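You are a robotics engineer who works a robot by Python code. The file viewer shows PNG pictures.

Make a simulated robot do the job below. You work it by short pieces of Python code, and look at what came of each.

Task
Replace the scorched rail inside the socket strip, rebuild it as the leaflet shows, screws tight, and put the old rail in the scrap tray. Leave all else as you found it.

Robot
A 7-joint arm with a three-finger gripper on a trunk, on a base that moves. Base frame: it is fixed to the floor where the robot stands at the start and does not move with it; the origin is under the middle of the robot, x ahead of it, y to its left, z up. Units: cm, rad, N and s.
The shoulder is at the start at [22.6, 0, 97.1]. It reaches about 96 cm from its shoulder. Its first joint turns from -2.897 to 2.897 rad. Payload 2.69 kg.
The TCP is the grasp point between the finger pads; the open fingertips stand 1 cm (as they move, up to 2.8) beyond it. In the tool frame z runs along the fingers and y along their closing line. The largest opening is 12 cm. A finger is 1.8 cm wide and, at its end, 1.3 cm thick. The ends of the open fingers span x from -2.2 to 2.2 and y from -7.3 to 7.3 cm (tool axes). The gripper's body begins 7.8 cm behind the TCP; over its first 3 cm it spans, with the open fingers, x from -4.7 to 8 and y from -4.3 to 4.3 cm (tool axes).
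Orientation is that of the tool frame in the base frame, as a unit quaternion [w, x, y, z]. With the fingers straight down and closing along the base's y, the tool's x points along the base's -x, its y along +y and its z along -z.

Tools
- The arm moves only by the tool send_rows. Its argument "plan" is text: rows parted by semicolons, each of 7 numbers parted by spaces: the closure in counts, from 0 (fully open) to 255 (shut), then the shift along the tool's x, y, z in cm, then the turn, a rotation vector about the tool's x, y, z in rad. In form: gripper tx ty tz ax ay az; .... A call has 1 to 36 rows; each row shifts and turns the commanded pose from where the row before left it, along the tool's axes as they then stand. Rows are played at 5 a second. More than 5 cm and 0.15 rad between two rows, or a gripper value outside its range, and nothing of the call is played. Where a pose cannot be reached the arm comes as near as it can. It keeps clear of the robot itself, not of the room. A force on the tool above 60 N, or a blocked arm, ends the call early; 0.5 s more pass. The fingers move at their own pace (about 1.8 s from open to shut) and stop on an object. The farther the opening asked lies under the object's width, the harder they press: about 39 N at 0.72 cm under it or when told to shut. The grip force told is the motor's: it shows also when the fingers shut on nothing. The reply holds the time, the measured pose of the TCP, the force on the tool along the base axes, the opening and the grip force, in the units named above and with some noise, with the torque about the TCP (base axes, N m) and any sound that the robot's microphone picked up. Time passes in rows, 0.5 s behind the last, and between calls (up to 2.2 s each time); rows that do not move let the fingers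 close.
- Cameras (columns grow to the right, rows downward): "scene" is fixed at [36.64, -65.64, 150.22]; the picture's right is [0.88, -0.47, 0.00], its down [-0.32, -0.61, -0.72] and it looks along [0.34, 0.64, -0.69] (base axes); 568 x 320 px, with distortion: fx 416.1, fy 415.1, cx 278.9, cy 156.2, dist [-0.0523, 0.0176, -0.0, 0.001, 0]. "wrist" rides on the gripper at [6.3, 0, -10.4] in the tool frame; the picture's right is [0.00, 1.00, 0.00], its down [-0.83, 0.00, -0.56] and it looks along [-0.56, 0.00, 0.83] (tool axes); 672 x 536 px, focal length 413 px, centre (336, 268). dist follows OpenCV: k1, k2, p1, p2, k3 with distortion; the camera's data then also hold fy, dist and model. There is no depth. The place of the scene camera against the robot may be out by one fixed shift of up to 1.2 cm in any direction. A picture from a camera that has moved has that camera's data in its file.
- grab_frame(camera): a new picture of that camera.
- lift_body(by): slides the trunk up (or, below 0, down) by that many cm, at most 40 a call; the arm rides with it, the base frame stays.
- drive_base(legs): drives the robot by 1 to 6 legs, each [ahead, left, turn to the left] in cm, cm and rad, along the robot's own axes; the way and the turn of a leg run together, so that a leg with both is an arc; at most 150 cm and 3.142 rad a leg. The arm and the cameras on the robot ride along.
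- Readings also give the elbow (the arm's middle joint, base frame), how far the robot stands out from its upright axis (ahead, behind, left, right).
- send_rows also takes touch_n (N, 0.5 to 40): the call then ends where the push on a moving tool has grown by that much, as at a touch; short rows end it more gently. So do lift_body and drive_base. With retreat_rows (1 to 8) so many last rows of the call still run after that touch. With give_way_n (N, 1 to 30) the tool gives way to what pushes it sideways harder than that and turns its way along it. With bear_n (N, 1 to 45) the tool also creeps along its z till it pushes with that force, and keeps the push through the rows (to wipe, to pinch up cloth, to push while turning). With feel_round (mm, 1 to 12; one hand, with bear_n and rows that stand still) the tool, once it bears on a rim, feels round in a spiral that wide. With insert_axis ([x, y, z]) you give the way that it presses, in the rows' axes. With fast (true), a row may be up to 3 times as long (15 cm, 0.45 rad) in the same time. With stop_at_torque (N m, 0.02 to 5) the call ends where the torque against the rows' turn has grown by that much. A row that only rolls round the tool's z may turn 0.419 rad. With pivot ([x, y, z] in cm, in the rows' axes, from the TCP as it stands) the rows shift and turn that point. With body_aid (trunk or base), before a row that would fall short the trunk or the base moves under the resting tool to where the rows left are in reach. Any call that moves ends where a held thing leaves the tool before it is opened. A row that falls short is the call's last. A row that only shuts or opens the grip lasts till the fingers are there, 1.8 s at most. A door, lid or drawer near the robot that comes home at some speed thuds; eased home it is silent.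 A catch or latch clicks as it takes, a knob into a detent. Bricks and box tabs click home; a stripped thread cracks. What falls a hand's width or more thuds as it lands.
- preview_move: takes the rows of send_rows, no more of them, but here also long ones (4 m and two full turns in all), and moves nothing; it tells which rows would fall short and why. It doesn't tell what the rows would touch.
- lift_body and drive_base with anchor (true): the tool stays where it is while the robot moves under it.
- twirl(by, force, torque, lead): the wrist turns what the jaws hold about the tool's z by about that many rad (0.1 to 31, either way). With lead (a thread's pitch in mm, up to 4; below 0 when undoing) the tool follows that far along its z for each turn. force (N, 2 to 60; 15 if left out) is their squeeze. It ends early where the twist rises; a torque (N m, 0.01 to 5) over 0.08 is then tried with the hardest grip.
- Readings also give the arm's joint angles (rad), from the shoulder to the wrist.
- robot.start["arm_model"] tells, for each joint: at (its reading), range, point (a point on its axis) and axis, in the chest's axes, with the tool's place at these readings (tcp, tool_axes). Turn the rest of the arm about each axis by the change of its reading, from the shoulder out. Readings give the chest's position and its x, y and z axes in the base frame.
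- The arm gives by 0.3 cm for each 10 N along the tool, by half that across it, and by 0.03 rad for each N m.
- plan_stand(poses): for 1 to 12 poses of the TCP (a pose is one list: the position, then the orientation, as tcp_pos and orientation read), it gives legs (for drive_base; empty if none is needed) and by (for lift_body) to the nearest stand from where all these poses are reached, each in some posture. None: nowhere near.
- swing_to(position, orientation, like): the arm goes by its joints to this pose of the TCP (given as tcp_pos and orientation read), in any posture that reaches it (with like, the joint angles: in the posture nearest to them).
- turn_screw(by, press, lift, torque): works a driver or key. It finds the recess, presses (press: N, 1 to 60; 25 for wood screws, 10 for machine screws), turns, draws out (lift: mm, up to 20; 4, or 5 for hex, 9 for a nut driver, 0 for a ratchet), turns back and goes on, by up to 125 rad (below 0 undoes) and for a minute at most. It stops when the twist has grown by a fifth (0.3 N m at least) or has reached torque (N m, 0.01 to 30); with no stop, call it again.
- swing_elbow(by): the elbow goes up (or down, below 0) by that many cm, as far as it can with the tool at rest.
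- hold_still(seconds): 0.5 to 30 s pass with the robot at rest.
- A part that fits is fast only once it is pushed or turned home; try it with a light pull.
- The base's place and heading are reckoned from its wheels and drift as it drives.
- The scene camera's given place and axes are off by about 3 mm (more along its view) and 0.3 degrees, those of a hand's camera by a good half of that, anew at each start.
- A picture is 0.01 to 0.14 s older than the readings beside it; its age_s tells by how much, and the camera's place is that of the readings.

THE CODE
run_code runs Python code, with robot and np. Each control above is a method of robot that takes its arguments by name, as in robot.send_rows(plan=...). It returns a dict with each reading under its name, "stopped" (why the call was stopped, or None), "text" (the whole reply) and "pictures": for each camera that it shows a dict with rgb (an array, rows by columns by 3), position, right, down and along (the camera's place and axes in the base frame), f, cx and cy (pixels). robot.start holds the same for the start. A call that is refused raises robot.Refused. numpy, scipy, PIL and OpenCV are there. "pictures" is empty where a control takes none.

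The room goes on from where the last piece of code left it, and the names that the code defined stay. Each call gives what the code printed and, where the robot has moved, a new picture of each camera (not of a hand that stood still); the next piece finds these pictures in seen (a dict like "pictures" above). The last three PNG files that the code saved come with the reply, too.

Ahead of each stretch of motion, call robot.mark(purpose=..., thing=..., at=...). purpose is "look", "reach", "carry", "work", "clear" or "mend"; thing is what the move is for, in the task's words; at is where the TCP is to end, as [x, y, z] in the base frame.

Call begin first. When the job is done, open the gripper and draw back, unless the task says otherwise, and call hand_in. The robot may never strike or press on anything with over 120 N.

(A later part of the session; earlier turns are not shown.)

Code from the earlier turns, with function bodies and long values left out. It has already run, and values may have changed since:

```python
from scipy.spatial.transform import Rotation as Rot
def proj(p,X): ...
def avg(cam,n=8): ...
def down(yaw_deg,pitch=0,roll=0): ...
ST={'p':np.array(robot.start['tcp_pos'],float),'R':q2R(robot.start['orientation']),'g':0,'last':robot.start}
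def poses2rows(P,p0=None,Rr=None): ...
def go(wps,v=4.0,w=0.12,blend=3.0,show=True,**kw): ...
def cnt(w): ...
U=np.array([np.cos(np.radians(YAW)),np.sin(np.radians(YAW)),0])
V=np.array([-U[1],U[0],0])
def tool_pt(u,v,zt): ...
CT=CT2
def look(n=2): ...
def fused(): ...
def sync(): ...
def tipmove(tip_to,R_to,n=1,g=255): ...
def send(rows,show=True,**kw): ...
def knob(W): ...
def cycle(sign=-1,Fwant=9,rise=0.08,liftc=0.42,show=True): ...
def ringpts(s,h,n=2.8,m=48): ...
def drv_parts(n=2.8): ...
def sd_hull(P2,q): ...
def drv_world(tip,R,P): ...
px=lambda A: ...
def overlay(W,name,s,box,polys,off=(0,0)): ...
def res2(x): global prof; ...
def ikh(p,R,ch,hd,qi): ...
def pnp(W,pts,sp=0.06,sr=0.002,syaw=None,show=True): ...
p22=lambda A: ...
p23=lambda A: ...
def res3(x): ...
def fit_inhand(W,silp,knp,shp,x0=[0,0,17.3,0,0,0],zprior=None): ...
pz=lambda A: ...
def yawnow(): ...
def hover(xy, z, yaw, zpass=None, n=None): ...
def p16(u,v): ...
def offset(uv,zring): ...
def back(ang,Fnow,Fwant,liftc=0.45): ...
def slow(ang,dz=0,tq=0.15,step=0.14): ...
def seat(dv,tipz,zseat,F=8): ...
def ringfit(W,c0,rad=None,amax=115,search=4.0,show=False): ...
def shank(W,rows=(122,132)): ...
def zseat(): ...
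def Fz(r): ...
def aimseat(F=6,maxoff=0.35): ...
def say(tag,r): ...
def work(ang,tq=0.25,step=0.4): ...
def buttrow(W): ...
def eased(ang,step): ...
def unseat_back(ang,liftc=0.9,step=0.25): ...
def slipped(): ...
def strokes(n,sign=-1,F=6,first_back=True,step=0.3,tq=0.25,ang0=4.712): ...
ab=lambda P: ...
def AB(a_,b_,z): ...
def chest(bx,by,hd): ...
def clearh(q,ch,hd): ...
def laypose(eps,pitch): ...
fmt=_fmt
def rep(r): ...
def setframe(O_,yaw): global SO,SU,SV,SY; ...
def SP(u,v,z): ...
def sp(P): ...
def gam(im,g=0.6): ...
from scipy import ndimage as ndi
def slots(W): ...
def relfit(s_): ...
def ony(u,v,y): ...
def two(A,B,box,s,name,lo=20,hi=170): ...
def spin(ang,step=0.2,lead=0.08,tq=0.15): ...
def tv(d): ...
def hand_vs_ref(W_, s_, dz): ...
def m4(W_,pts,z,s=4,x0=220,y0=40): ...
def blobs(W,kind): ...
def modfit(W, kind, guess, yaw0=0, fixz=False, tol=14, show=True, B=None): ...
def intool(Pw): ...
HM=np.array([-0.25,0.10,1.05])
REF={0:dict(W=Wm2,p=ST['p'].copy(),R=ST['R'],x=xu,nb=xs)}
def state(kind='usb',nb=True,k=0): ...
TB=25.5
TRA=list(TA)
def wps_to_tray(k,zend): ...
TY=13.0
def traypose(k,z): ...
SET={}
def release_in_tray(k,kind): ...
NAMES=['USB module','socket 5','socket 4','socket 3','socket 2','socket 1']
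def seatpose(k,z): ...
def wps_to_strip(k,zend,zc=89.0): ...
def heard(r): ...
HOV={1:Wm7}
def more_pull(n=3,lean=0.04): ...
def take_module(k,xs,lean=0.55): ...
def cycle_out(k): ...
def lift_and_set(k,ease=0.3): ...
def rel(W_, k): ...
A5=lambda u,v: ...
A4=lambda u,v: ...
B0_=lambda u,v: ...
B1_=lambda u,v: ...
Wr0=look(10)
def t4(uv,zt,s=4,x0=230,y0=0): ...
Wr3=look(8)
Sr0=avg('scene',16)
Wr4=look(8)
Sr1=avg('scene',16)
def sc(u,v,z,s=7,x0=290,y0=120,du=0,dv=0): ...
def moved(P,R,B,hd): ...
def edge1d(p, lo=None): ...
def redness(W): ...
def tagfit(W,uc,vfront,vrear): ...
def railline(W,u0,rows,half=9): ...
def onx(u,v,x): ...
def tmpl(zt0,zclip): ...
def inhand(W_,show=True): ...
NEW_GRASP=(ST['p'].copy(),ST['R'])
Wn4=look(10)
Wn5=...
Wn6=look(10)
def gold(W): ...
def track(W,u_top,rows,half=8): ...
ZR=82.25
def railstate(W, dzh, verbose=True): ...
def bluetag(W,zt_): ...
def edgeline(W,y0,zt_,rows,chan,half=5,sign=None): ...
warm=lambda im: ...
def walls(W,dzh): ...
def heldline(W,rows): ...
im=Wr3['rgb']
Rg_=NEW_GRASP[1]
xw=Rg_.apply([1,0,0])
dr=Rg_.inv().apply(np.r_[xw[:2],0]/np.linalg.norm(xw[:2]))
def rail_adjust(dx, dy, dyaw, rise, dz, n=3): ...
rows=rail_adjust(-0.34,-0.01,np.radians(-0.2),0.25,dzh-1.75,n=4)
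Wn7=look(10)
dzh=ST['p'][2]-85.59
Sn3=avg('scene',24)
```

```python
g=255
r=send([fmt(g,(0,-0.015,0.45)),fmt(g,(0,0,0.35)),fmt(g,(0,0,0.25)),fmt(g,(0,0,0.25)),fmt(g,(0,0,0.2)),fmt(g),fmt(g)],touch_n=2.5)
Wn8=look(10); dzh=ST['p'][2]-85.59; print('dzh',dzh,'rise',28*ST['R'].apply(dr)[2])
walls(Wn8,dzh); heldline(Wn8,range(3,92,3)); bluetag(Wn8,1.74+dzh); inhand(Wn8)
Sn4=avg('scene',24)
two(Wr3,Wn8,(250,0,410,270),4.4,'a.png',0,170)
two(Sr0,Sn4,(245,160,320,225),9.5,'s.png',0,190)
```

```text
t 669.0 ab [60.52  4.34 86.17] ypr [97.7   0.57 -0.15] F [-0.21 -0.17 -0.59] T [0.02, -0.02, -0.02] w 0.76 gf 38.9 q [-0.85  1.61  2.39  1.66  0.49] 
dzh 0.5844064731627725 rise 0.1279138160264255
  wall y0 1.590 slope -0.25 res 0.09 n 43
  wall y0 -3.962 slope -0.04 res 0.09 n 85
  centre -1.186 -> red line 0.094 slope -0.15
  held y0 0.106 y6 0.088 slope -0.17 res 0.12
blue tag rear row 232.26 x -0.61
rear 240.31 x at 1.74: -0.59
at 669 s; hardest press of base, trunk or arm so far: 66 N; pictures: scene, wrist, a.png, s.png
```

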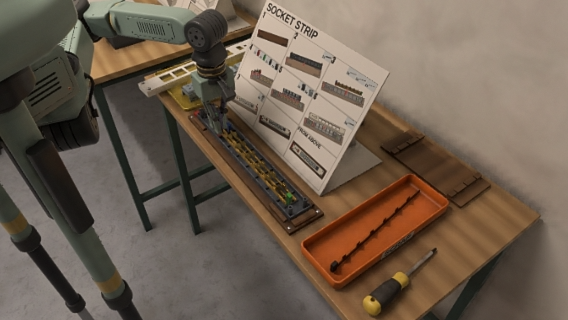

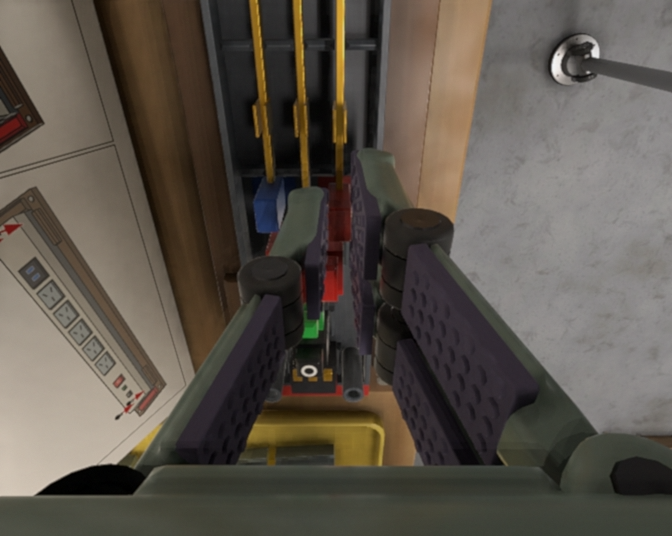

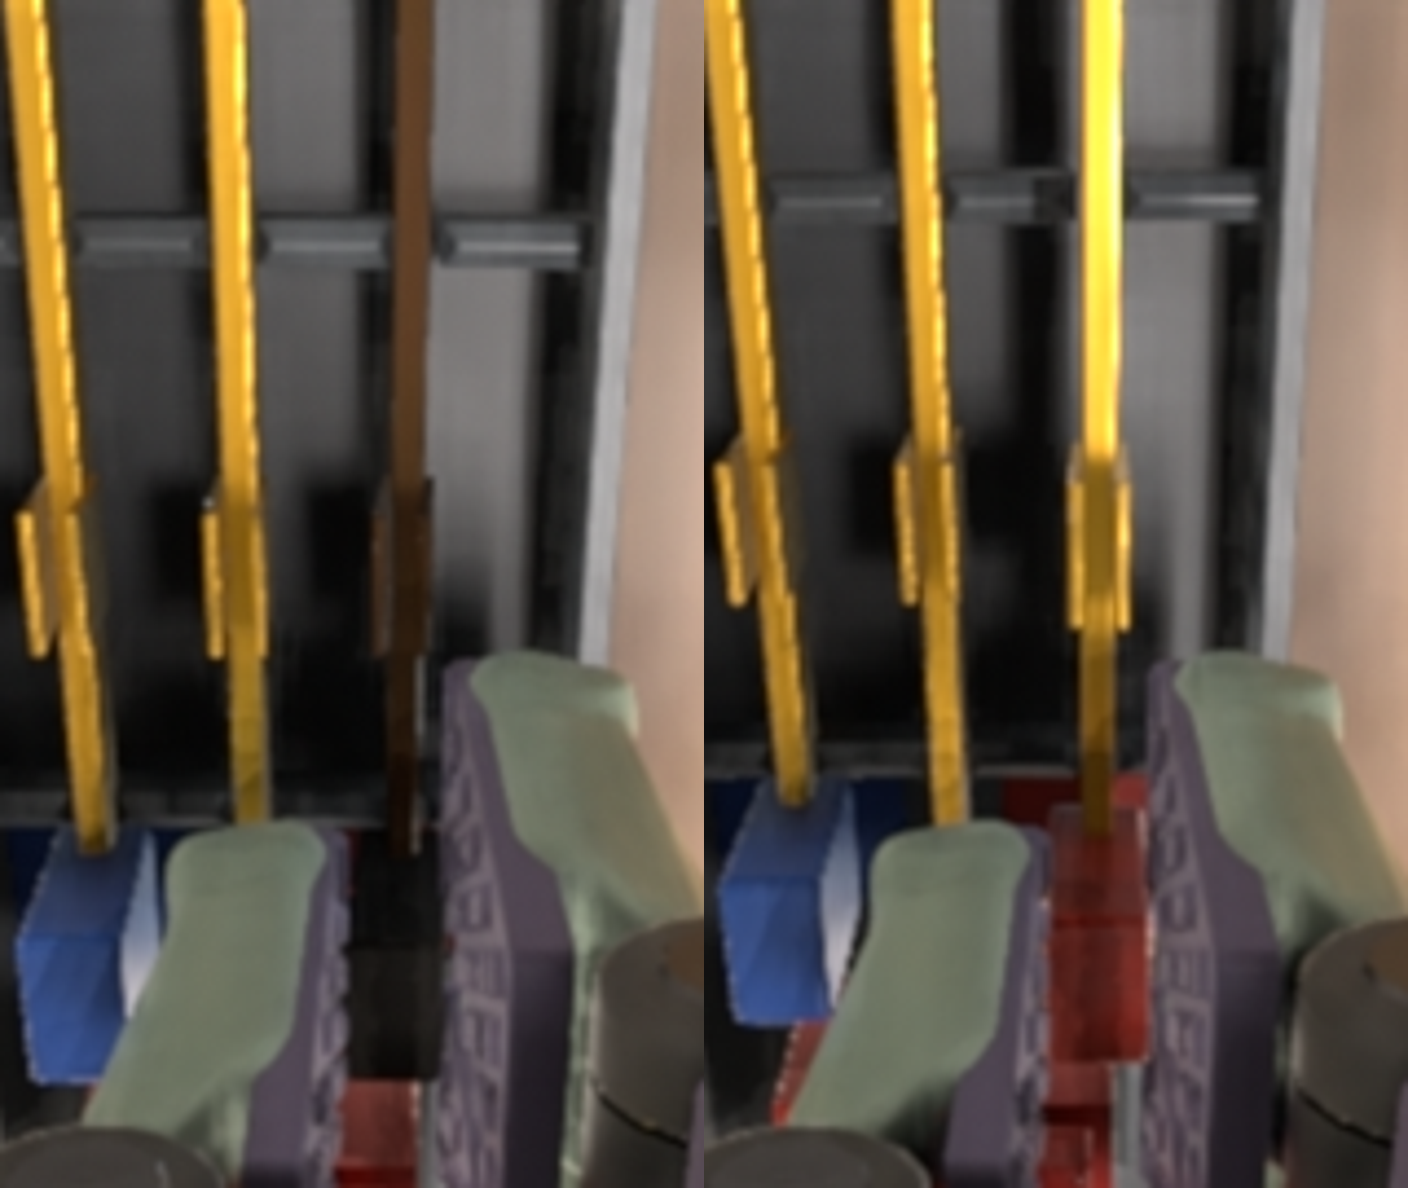

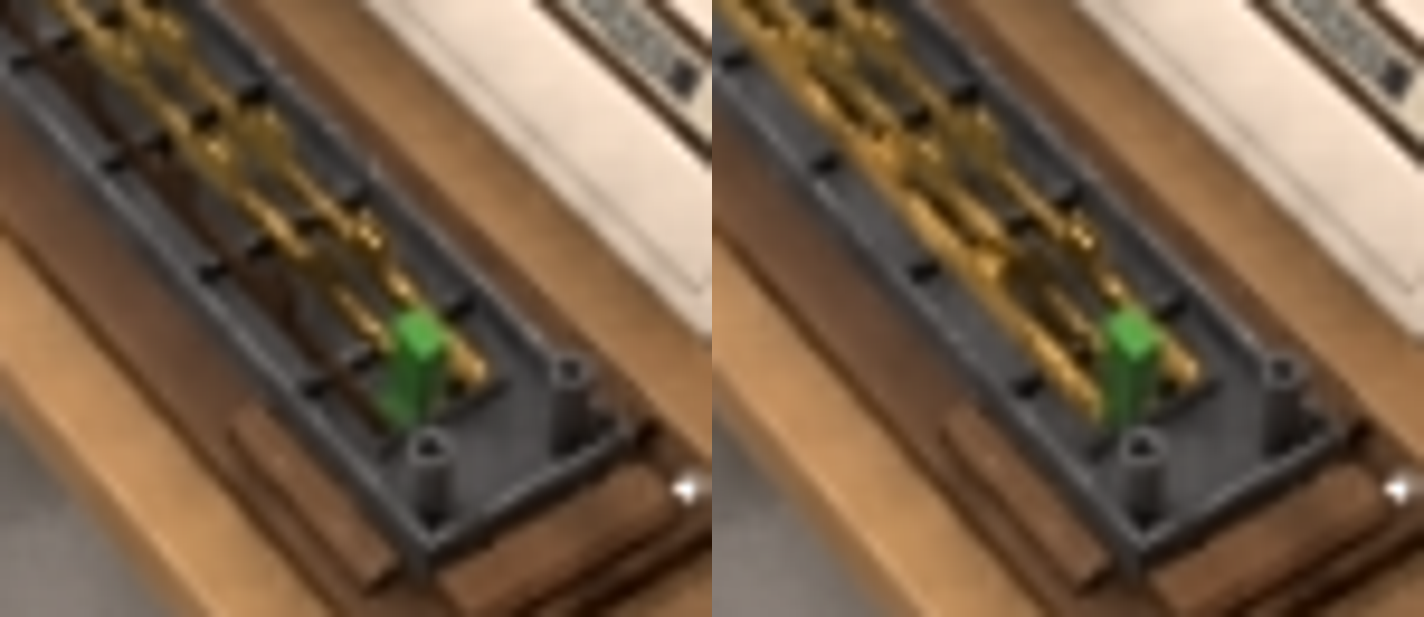

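```python
r=send([fmt(g,(0,0,0.2),(0,-0.002,0)),fmt(g,(0,0,0.18),(0,-0.002,0)),fmt(g,(0,0,0.14)),fmt(g,(0,0,0.12)),fmt(g,(0,0,0.1)),fmt(g),fmt(g)],touch_n=3.5)
r=robot.hold_still(seconds=0.6); print(r['mean force'],r['torque'])
Wn9=look(10); dzh=ST['p'][2]-85.59; print('dzh',dzh,'rise',28*ST['R'].apply(dr)[2])
walls(Wn9,dzh); heldline(Wn9,range(3,92,3)); bluetag(Wn9,1.74+dzh); inhand(Wn9)
Sn5=avg('scene',24)
two(Wr3,Wn9,(250,0,410,270),4.4,'a.png',0,170)
two(Sr0,Sn5,(245,160,320,225),9.5,'s.png',0,190)
```

```text
t 670.6 ab [60.56  4.35 85.48] ypr [97.79  0.59 -0.14] F [ 0.14 -0.1  -0.82] T [0.07, 0.03, 0.04] w 0.76 gf 38.6 q [-0.85  1.61  2.39  1.65  0.49] 
[0.26, 0.68, -0.96] [0.04, -0.05, 0.05]
dzh -0.10784932972683237 rise 0.13814710382714646
  wall y0 1.594 slope -0.22 res 0.08 n 44
  wall y0 -3.983 slope 0.06 res 0.08 n 88
  centre -1.195 -> red line 0.085 slope -0.08
  held y0 0.081 y6 0.080 slope -0.01 res 0.11
blue tag rear row 243.08 x -0.64
rear 240.64 x at 1.74: -0.61
at 671 s; hardest press of base, trunk or arm so far: 66 N; pictures: scene, wrist, a.png, s.png
```

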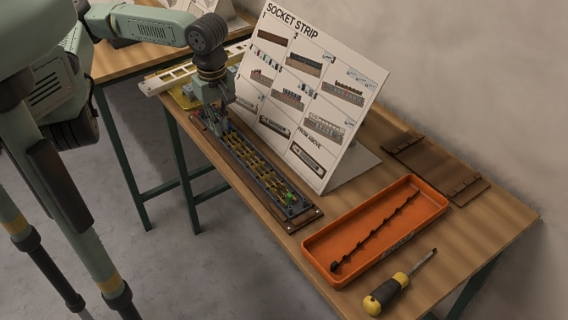

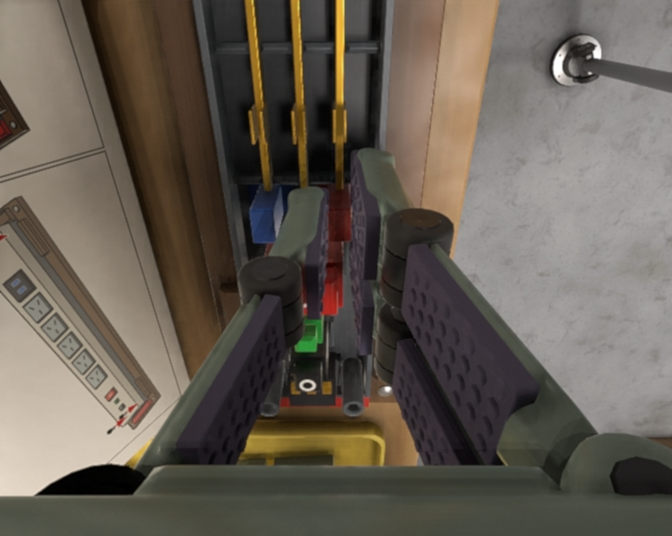

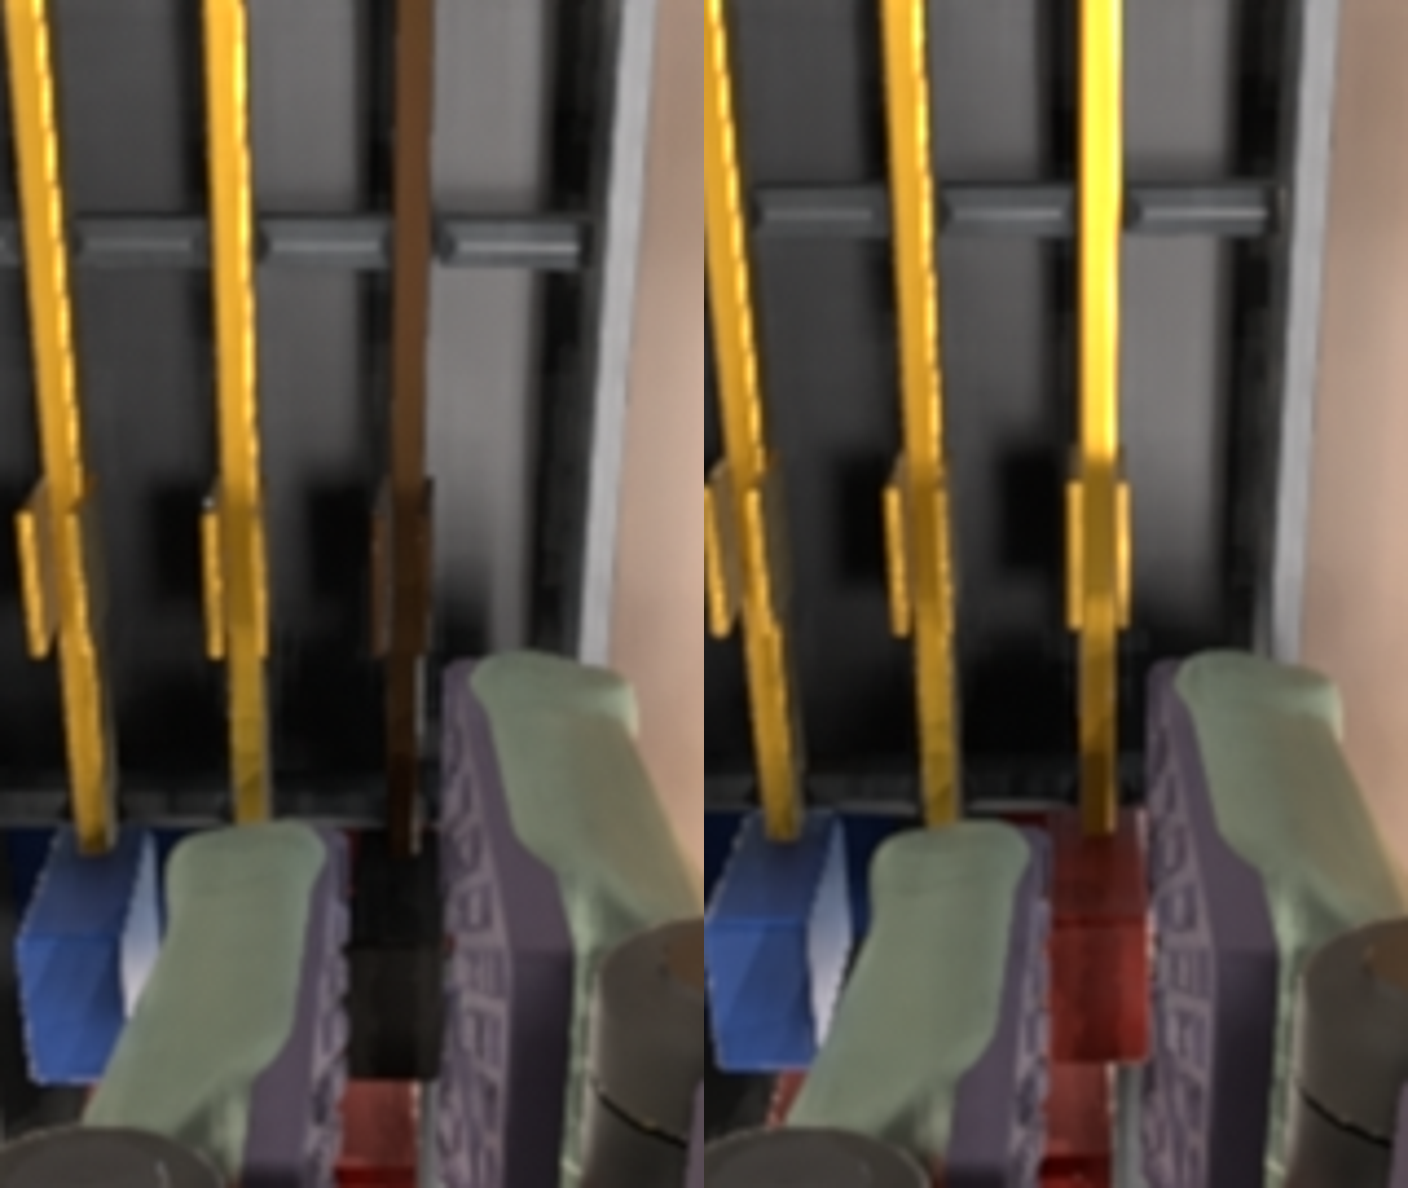

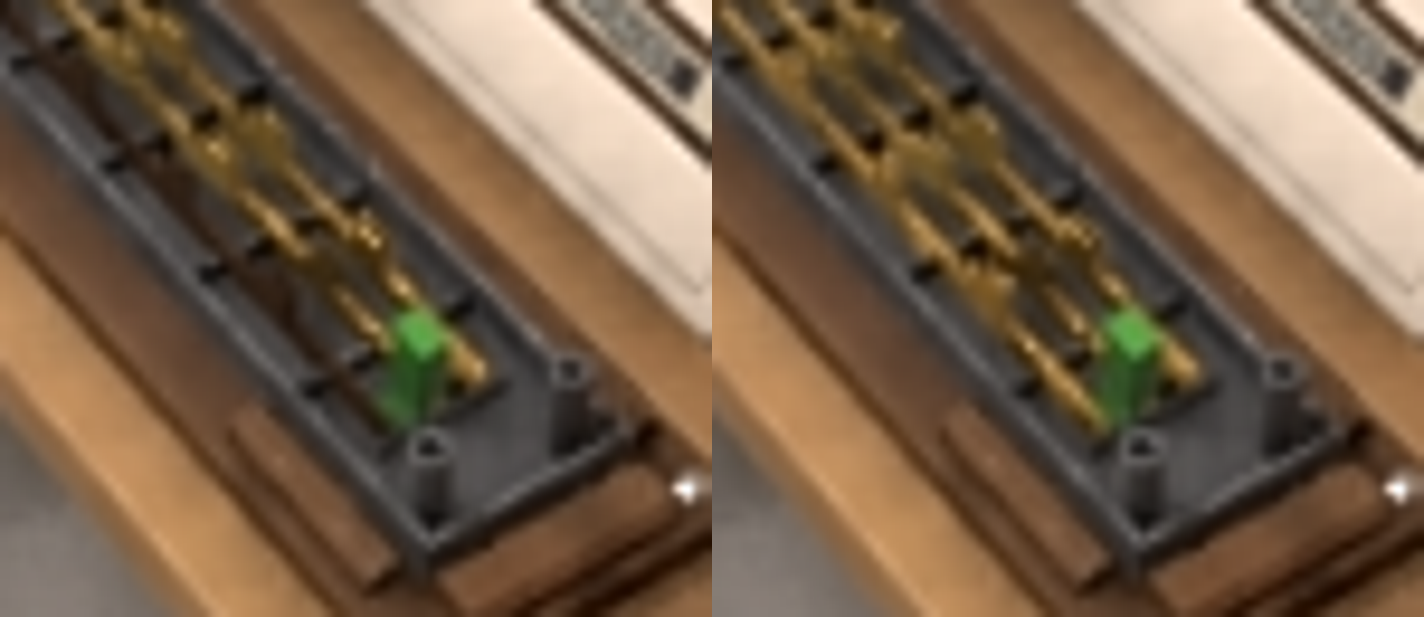

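```python
robot.mark(purpose='work',thing='new rail',at=list(map(float,ST['p']-[0,0,0.2])))
r=send([fmt(g,(0,0,0.08),(0,-0.002,0)),fmt(g,(0,0,0.08),(0,-0.002,0)),fmt(g,(0,0,0.08)),fmt(g,(0,0,0.08)),fmt(g),fmt(g),fmt(g)],touch_n=7)
Wn10=look(10); dzh=ST['p'][2]-85.59; print('dzh',dzh,'rise',28*ST['R'].apply(dr)[2])
walls(Wn10,dzh); heldline(Wn10,range(3,92,3)); bluetag(Wn10,1.74+dzh); inhand(Wn10)
Sn6=avg('scene',24)
two(Wn9,Wn10,(240,0,400,270),4.4,'a.png',0,170)
two(Sn5,Sn6,(245,160,320,225),9.5,'s.png',0,190)
```

```text
t 672.9 ab [60.58  4.36 85.45] ypr [97.69  0.58 -0.15] F [1.07 1.   7.11] T [0.1, 0.01, 0.02] w 0.76 gf 39.5 q [-0.85  1.61  2.39  1.65  0.49] stopped in row 6: the force on the tool changed by as much as was asked; the commanded pose now lies on the row's line, as far along as the tool got
dzh -0.13696968837177792 rise 0.13413385543447326
  wall y0 1.603 slope -0.24 res 0.10 n 44
  wall y0 -3.977 slope 0.04 res 0.09 n 88
  centre -1.187 -> red line 0.093 slope -0.10
  held y0 0.075 y6 0.079 slope 0.03 res 0.09
blue tag rear row 243.37 x -0.63
rear 240.67 x at 1.74: -0.61
at 673 s; hardest press of base, trunk or arm so far: 66 N; pictures: scene, wrist, a.png, s.png
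```

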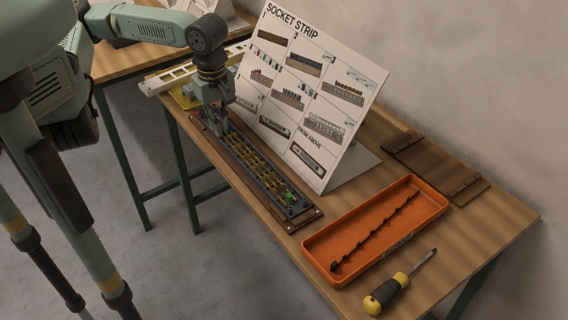

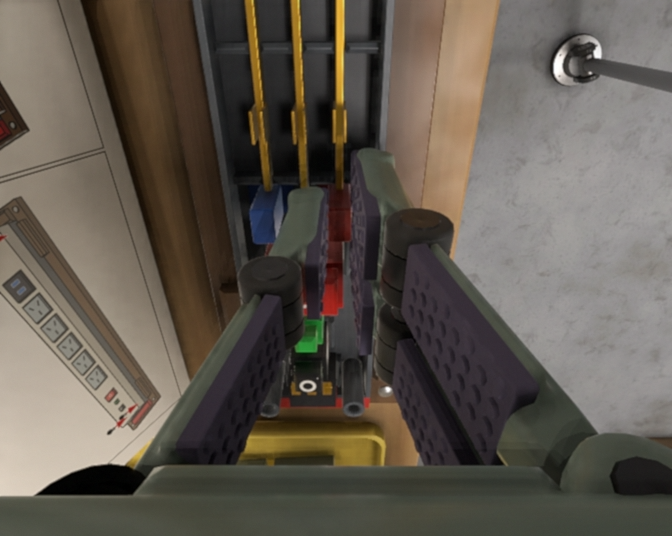

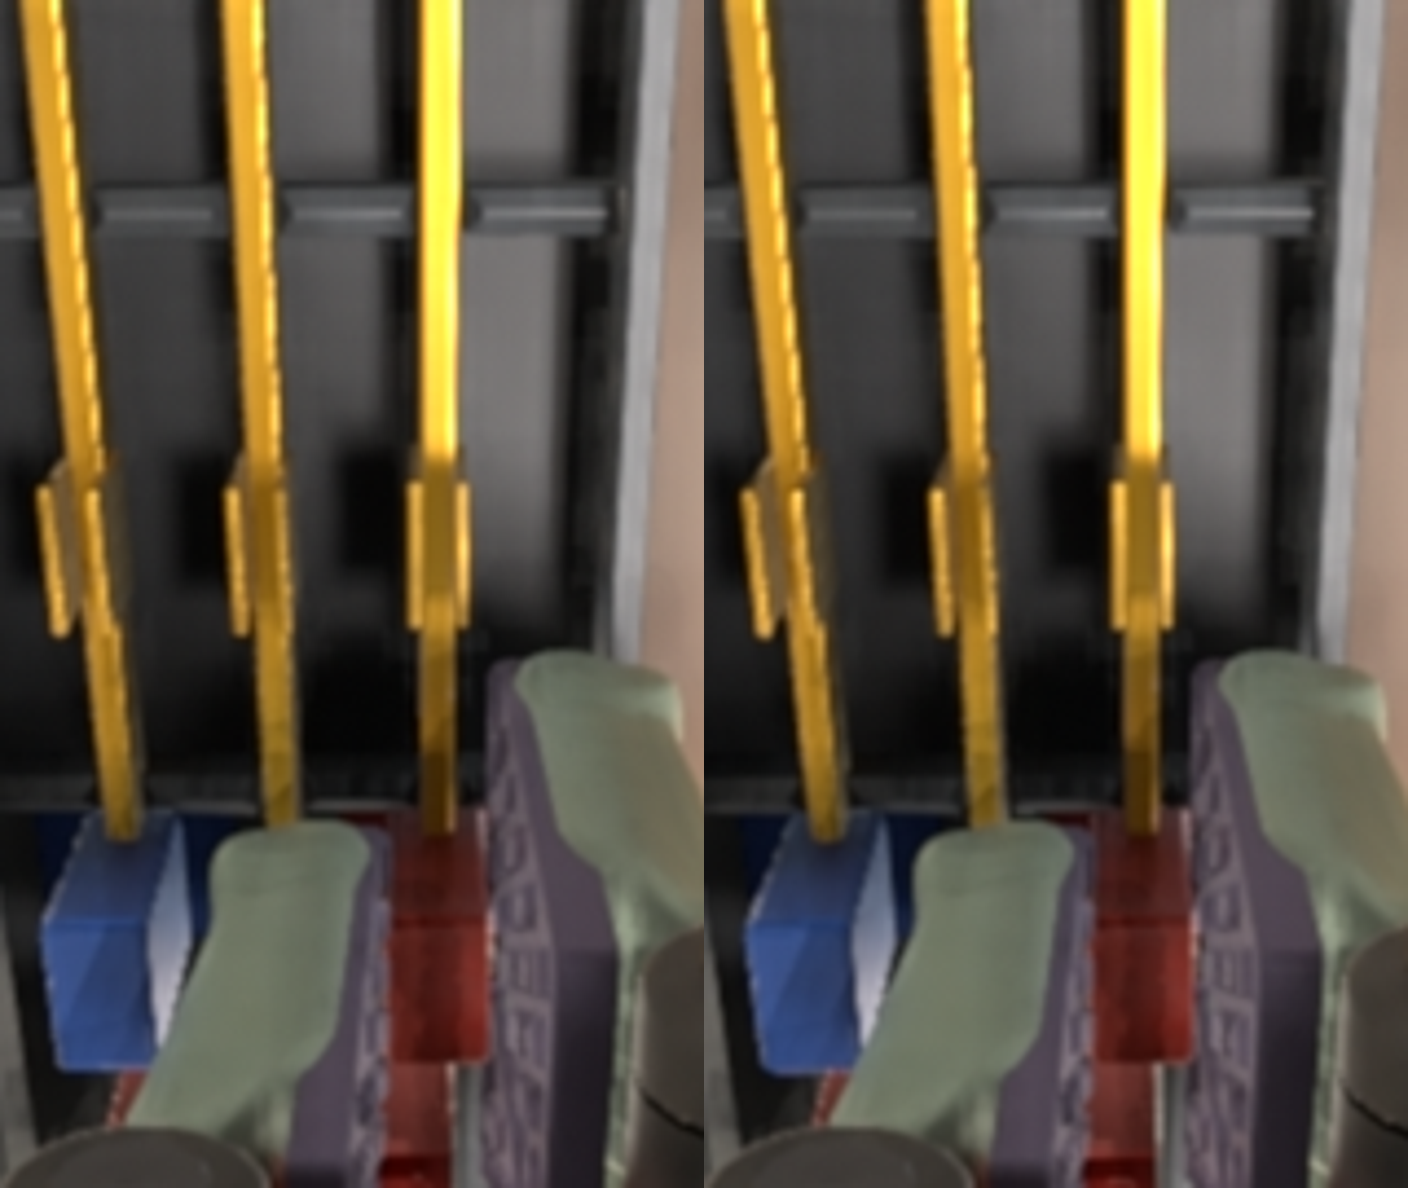

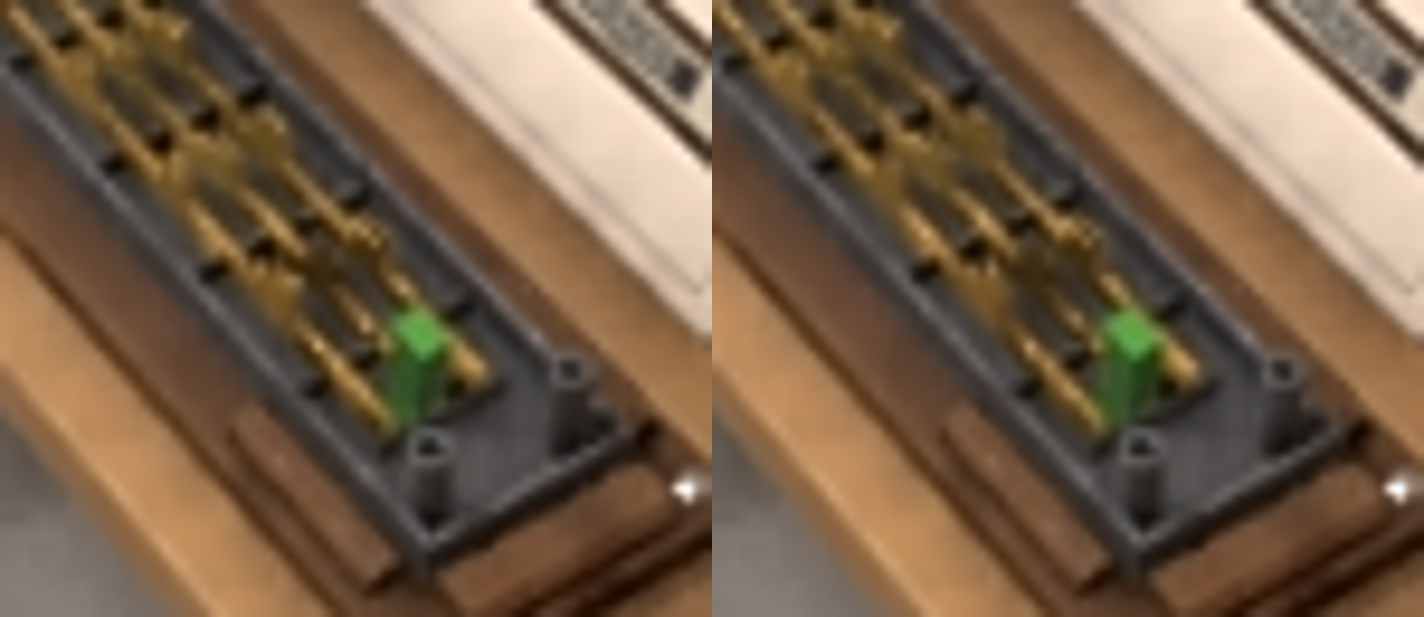

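```python
r=send([fmt(g,(0,0,0.15)),fmt(g,(0,0,0.15)),fmt(g,(0,0,0.1)),fmt(g),fmt(g),fmt(g)],touch_n=14)
Wn11=look(10); bluetag(Wn11,1.6); inhand(Wn11)
```

```text
t 674.2 ab [60.58  4.37 85.39] ypr [97.62  0.51 -0.16] F [-0.2  -0.6  10.89] T [0.11, 0.03, 0.0] w 0.76 gf 39.1 q [-0.85  1.61  2.39  1.65  0.49] 
blue tag rear row 243.78 x -0.65
rear 240.69 x at 1.74: -0.61
at 674 s; hardest press of base, trunk or arm so far: 66 N; pictures: scene, wrist
```

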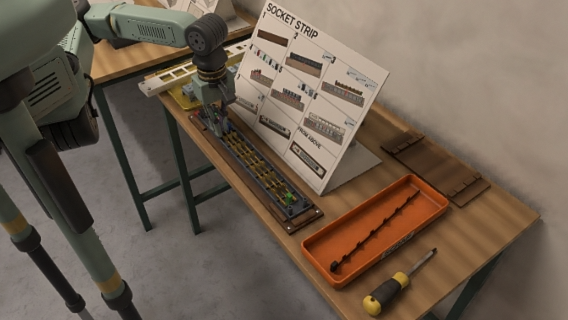

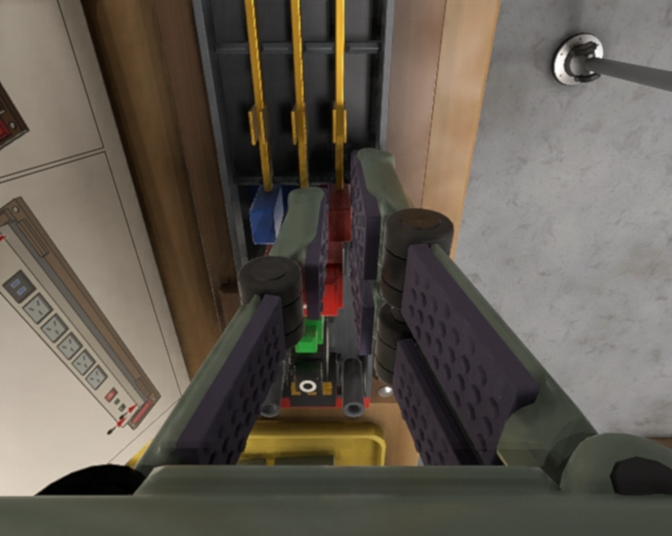

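```python
r=send([fmt(g,(0,0,0.15)),fmt(g,(0,0,0.15)),fmt(g),fmt(g),fmt(g)],touch_n=14)
Wn11=look(10); bluetag(Wn11,1.6); inhand(Wn11)
```

```text
t 675.4 ab [60.52  4.36 85.41] ypr [97.67  0.51 -0.29] F [-0.81  0.03 18.53] T [0.15, 0.05, 0.04] w 0.76 gf 39.3 q [-0.85  1.61  2.39  1.64  0.49] 
blue tag rear row 244.07 x -0.66
rear 240.74 x at 1.74: -0.61
at 675 s; hardest press of base, trunk or arm so far: 66 N; pictures: scene, wrist
```

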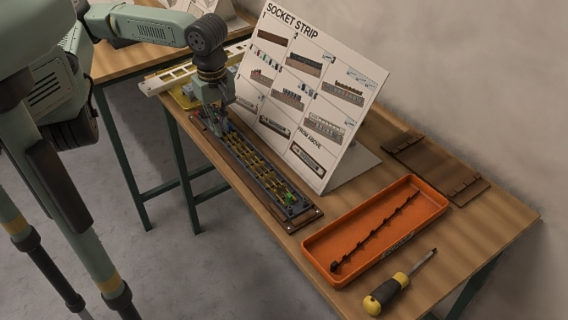

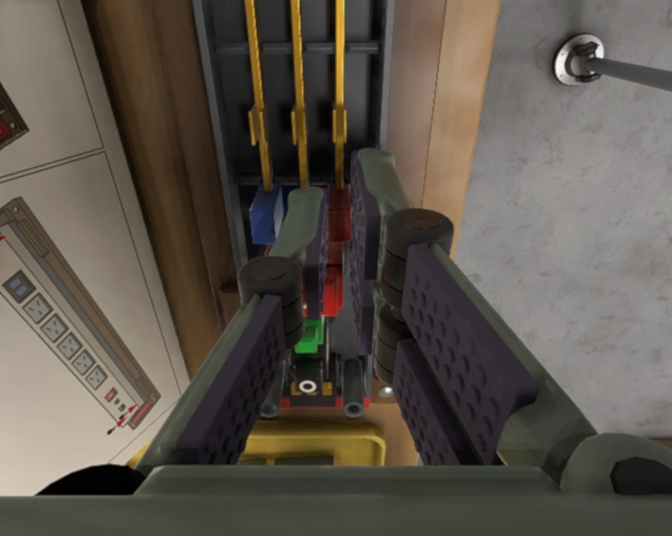

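```python
robot.mark(purpose='clear',thing='new rail',at=list(map(float,ST['p']+[0,0,3.2])))
go_=cnt(1.12)
r=send([fmt(255,(0,0,-0.3)),fmt(255,(0,0,-0.25)),fmt(go_),fmt(go_,(0,0,-0.6)),fmt(go_,(0,0,-1.2)),fmt(go_,(0,0,-1.4))]); ST['g']=go_
Wn12=look(10); dzh=ST['p'][2]-85.5
walls(Wn12,dzh); railstate(Wn12,dzh,False)
Sn7=avg('scene',24)
two(Wr0,Wn12,(240,0,400,270),4.4,'a.png',0,170)
two(Sr0,Sn7,(205,110,325,230),6,'s.png',0,190)
```

```text
t 677.4 ab [60.48  4.28 88.46] ypr [97.63  0.48 -0.18] F [-0.2  0.   0. ] T [-0.02, -0.04, 0.01] w 1.11 gf 0.0 q [-0.84  1.64  2.37  1.68  0.49] 
  wall y0 1.604 slope -0.28 res 0.05 n 44
  wall y0 -4.023 slope -0.07 res 0.08 n 75
  centre -1.209 -> red line 0.071 slope -0.18
target y0 0.101 slope -0.12 deg (g -0.02 b 0.07, spacing 1.281) | held y0 0.049 slope -0.09
at 677 s; hardest press of base, trunk or arm so far: 66 N; pictures: scene, wrist, a.png, s.png
```

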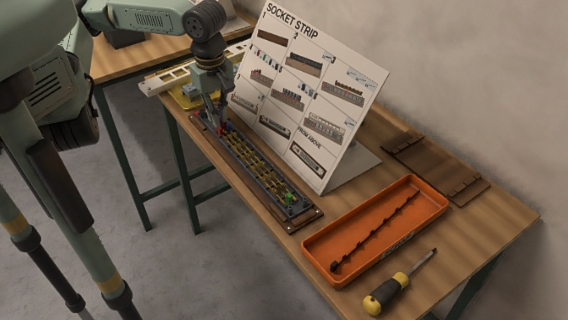

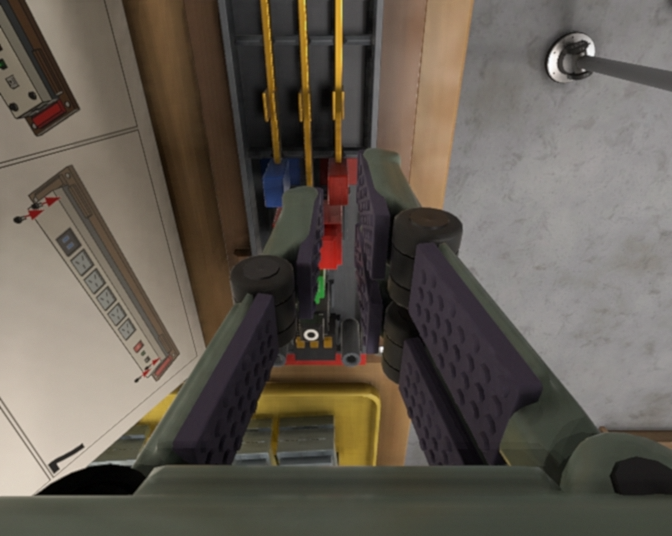

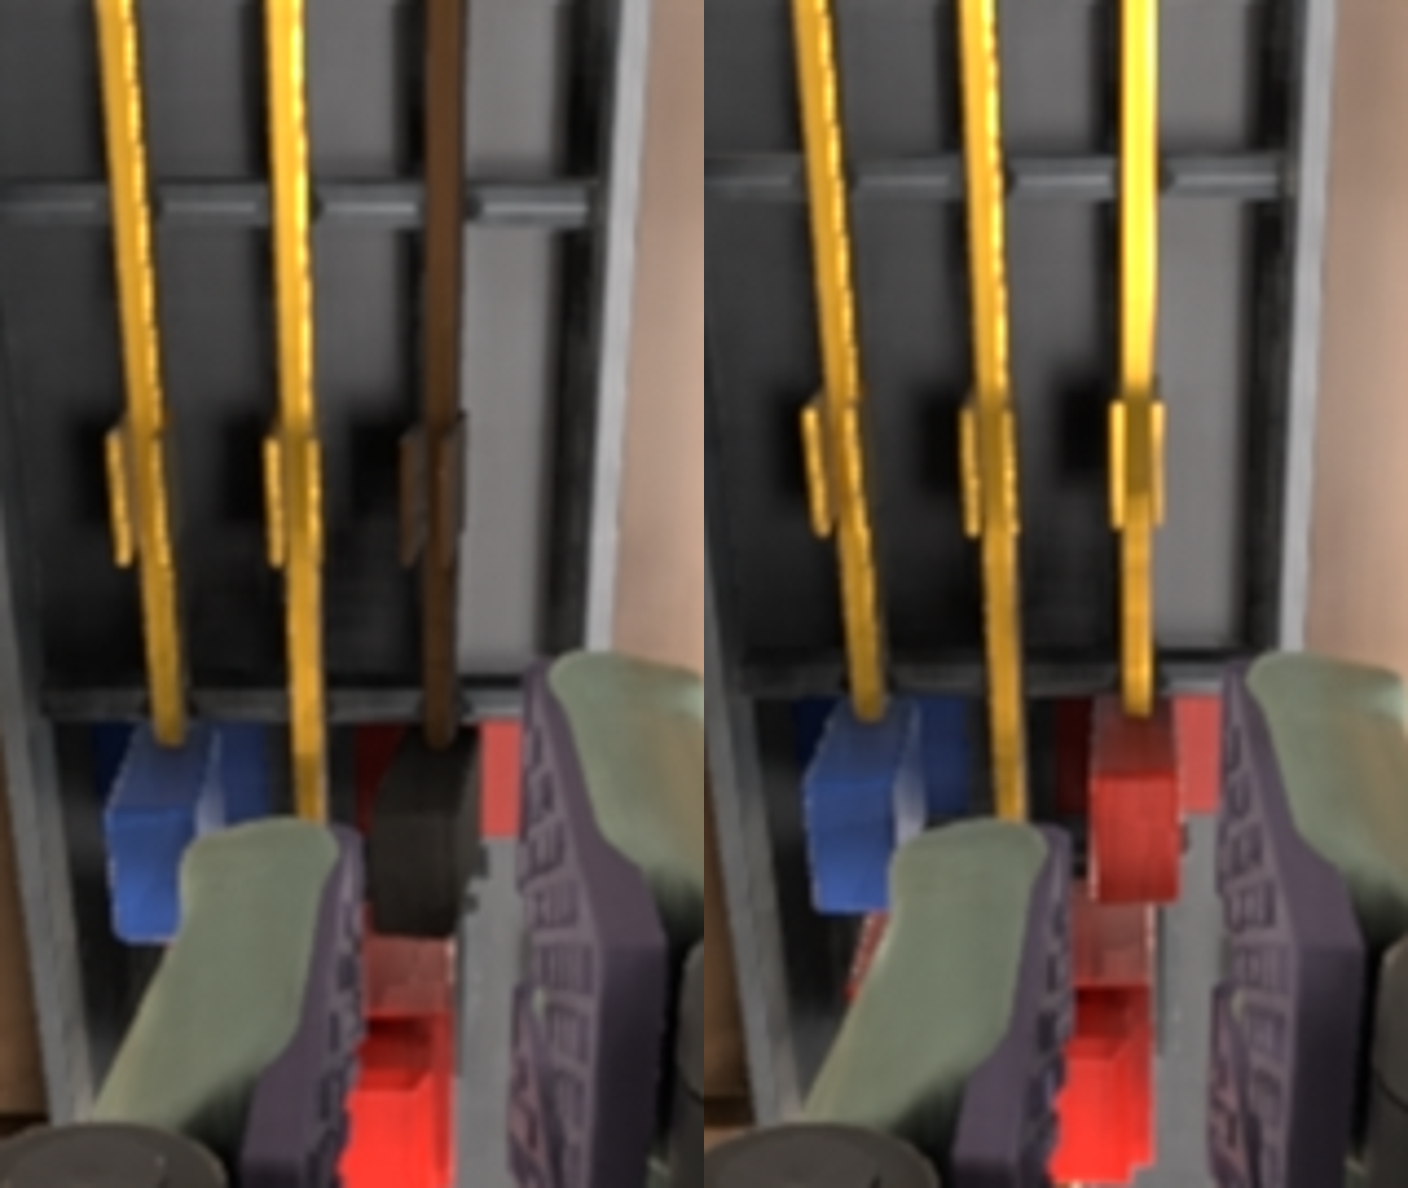

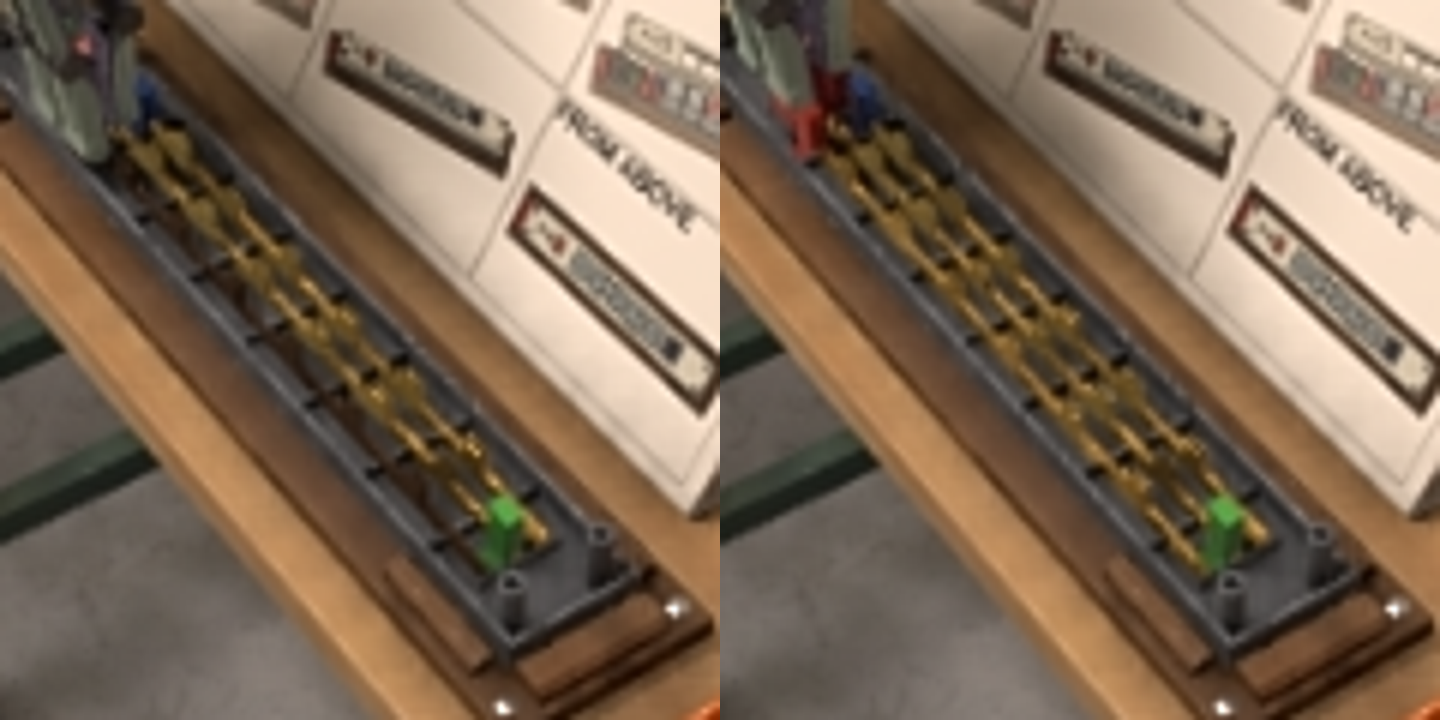

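```python
SHIFT=-0.28*U+0.12*V
def hover_tray(k,z=87.0):
    P=SET[k]['P']+SHIFT; R=down(TY); P=P-R.apply([HM[0],HM[1]-0.02,0]); P[2]=z; return P,R
def wps_tray(k):
    p0=ST['p']; P,R=hover_tray(k); go_=cnt(5.3)
    w=[(np.r_[p0[:2],89.0],None,None)]
    w+=[(AB(62.3,15,89.3),down(98-(98-TY)*0.6),go_)]
    if TRA[k]>69: w+=[(AB(66.5,TB,88.8),down(TY+12),go_)]
    w+=[(np.r_[P[:2],88.0],R,go_),(P,R,go_)]
    return w
k=5
robot.mark(purpose='reach',thing=NAMES[k],at=list(map(float,hover_tray(k,84.75)[0])))
r=go(wps_tray(k),v=4.5,w=0.14,blend=2.0,show=False); sync(); rep(r)
W_=look(4); xs=modfit(W_,'soc',intool(SET[k]['P']+SHIFT)); print(ab(ST['p']+ST['R'].apply(xs[:3])),ab(SET[k]['P']))
# rib and wall positions in the pictures taken at the original grasps
def ribrow(W,v0,cols,half=9):
    g_=W['rgb'].mean(2); out=[]
    for c in cols:
        p=g_[int(v0)-half:int(v0)+half+1,c-3:c+4].mean(1); out.append(np.round(p))
    return out
two(REF[4]['W'],HOV[4],(240,0,440,200),3.5,'a.png',0,150)
```

```text
t 680.5 ab [61.98 25.1  86.86] ypr [13.1   0.02 -0.12] F [-0.6  0.1 -0.1] T [-0.02, -0.02, 0.02] w 5.34 gf 0.1 q [-1.19  1.57  2.08  1.73  2.62] 
soc [-0.21 -0.03  3.32] turn 0.68 rms 0.04
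[62.19 25.08 83.54] [62.48 25.01 83.62]
at 680 s; hardest press of base, trunk or arm so far: 66 N; pictures: scene, wrist, a.png
```

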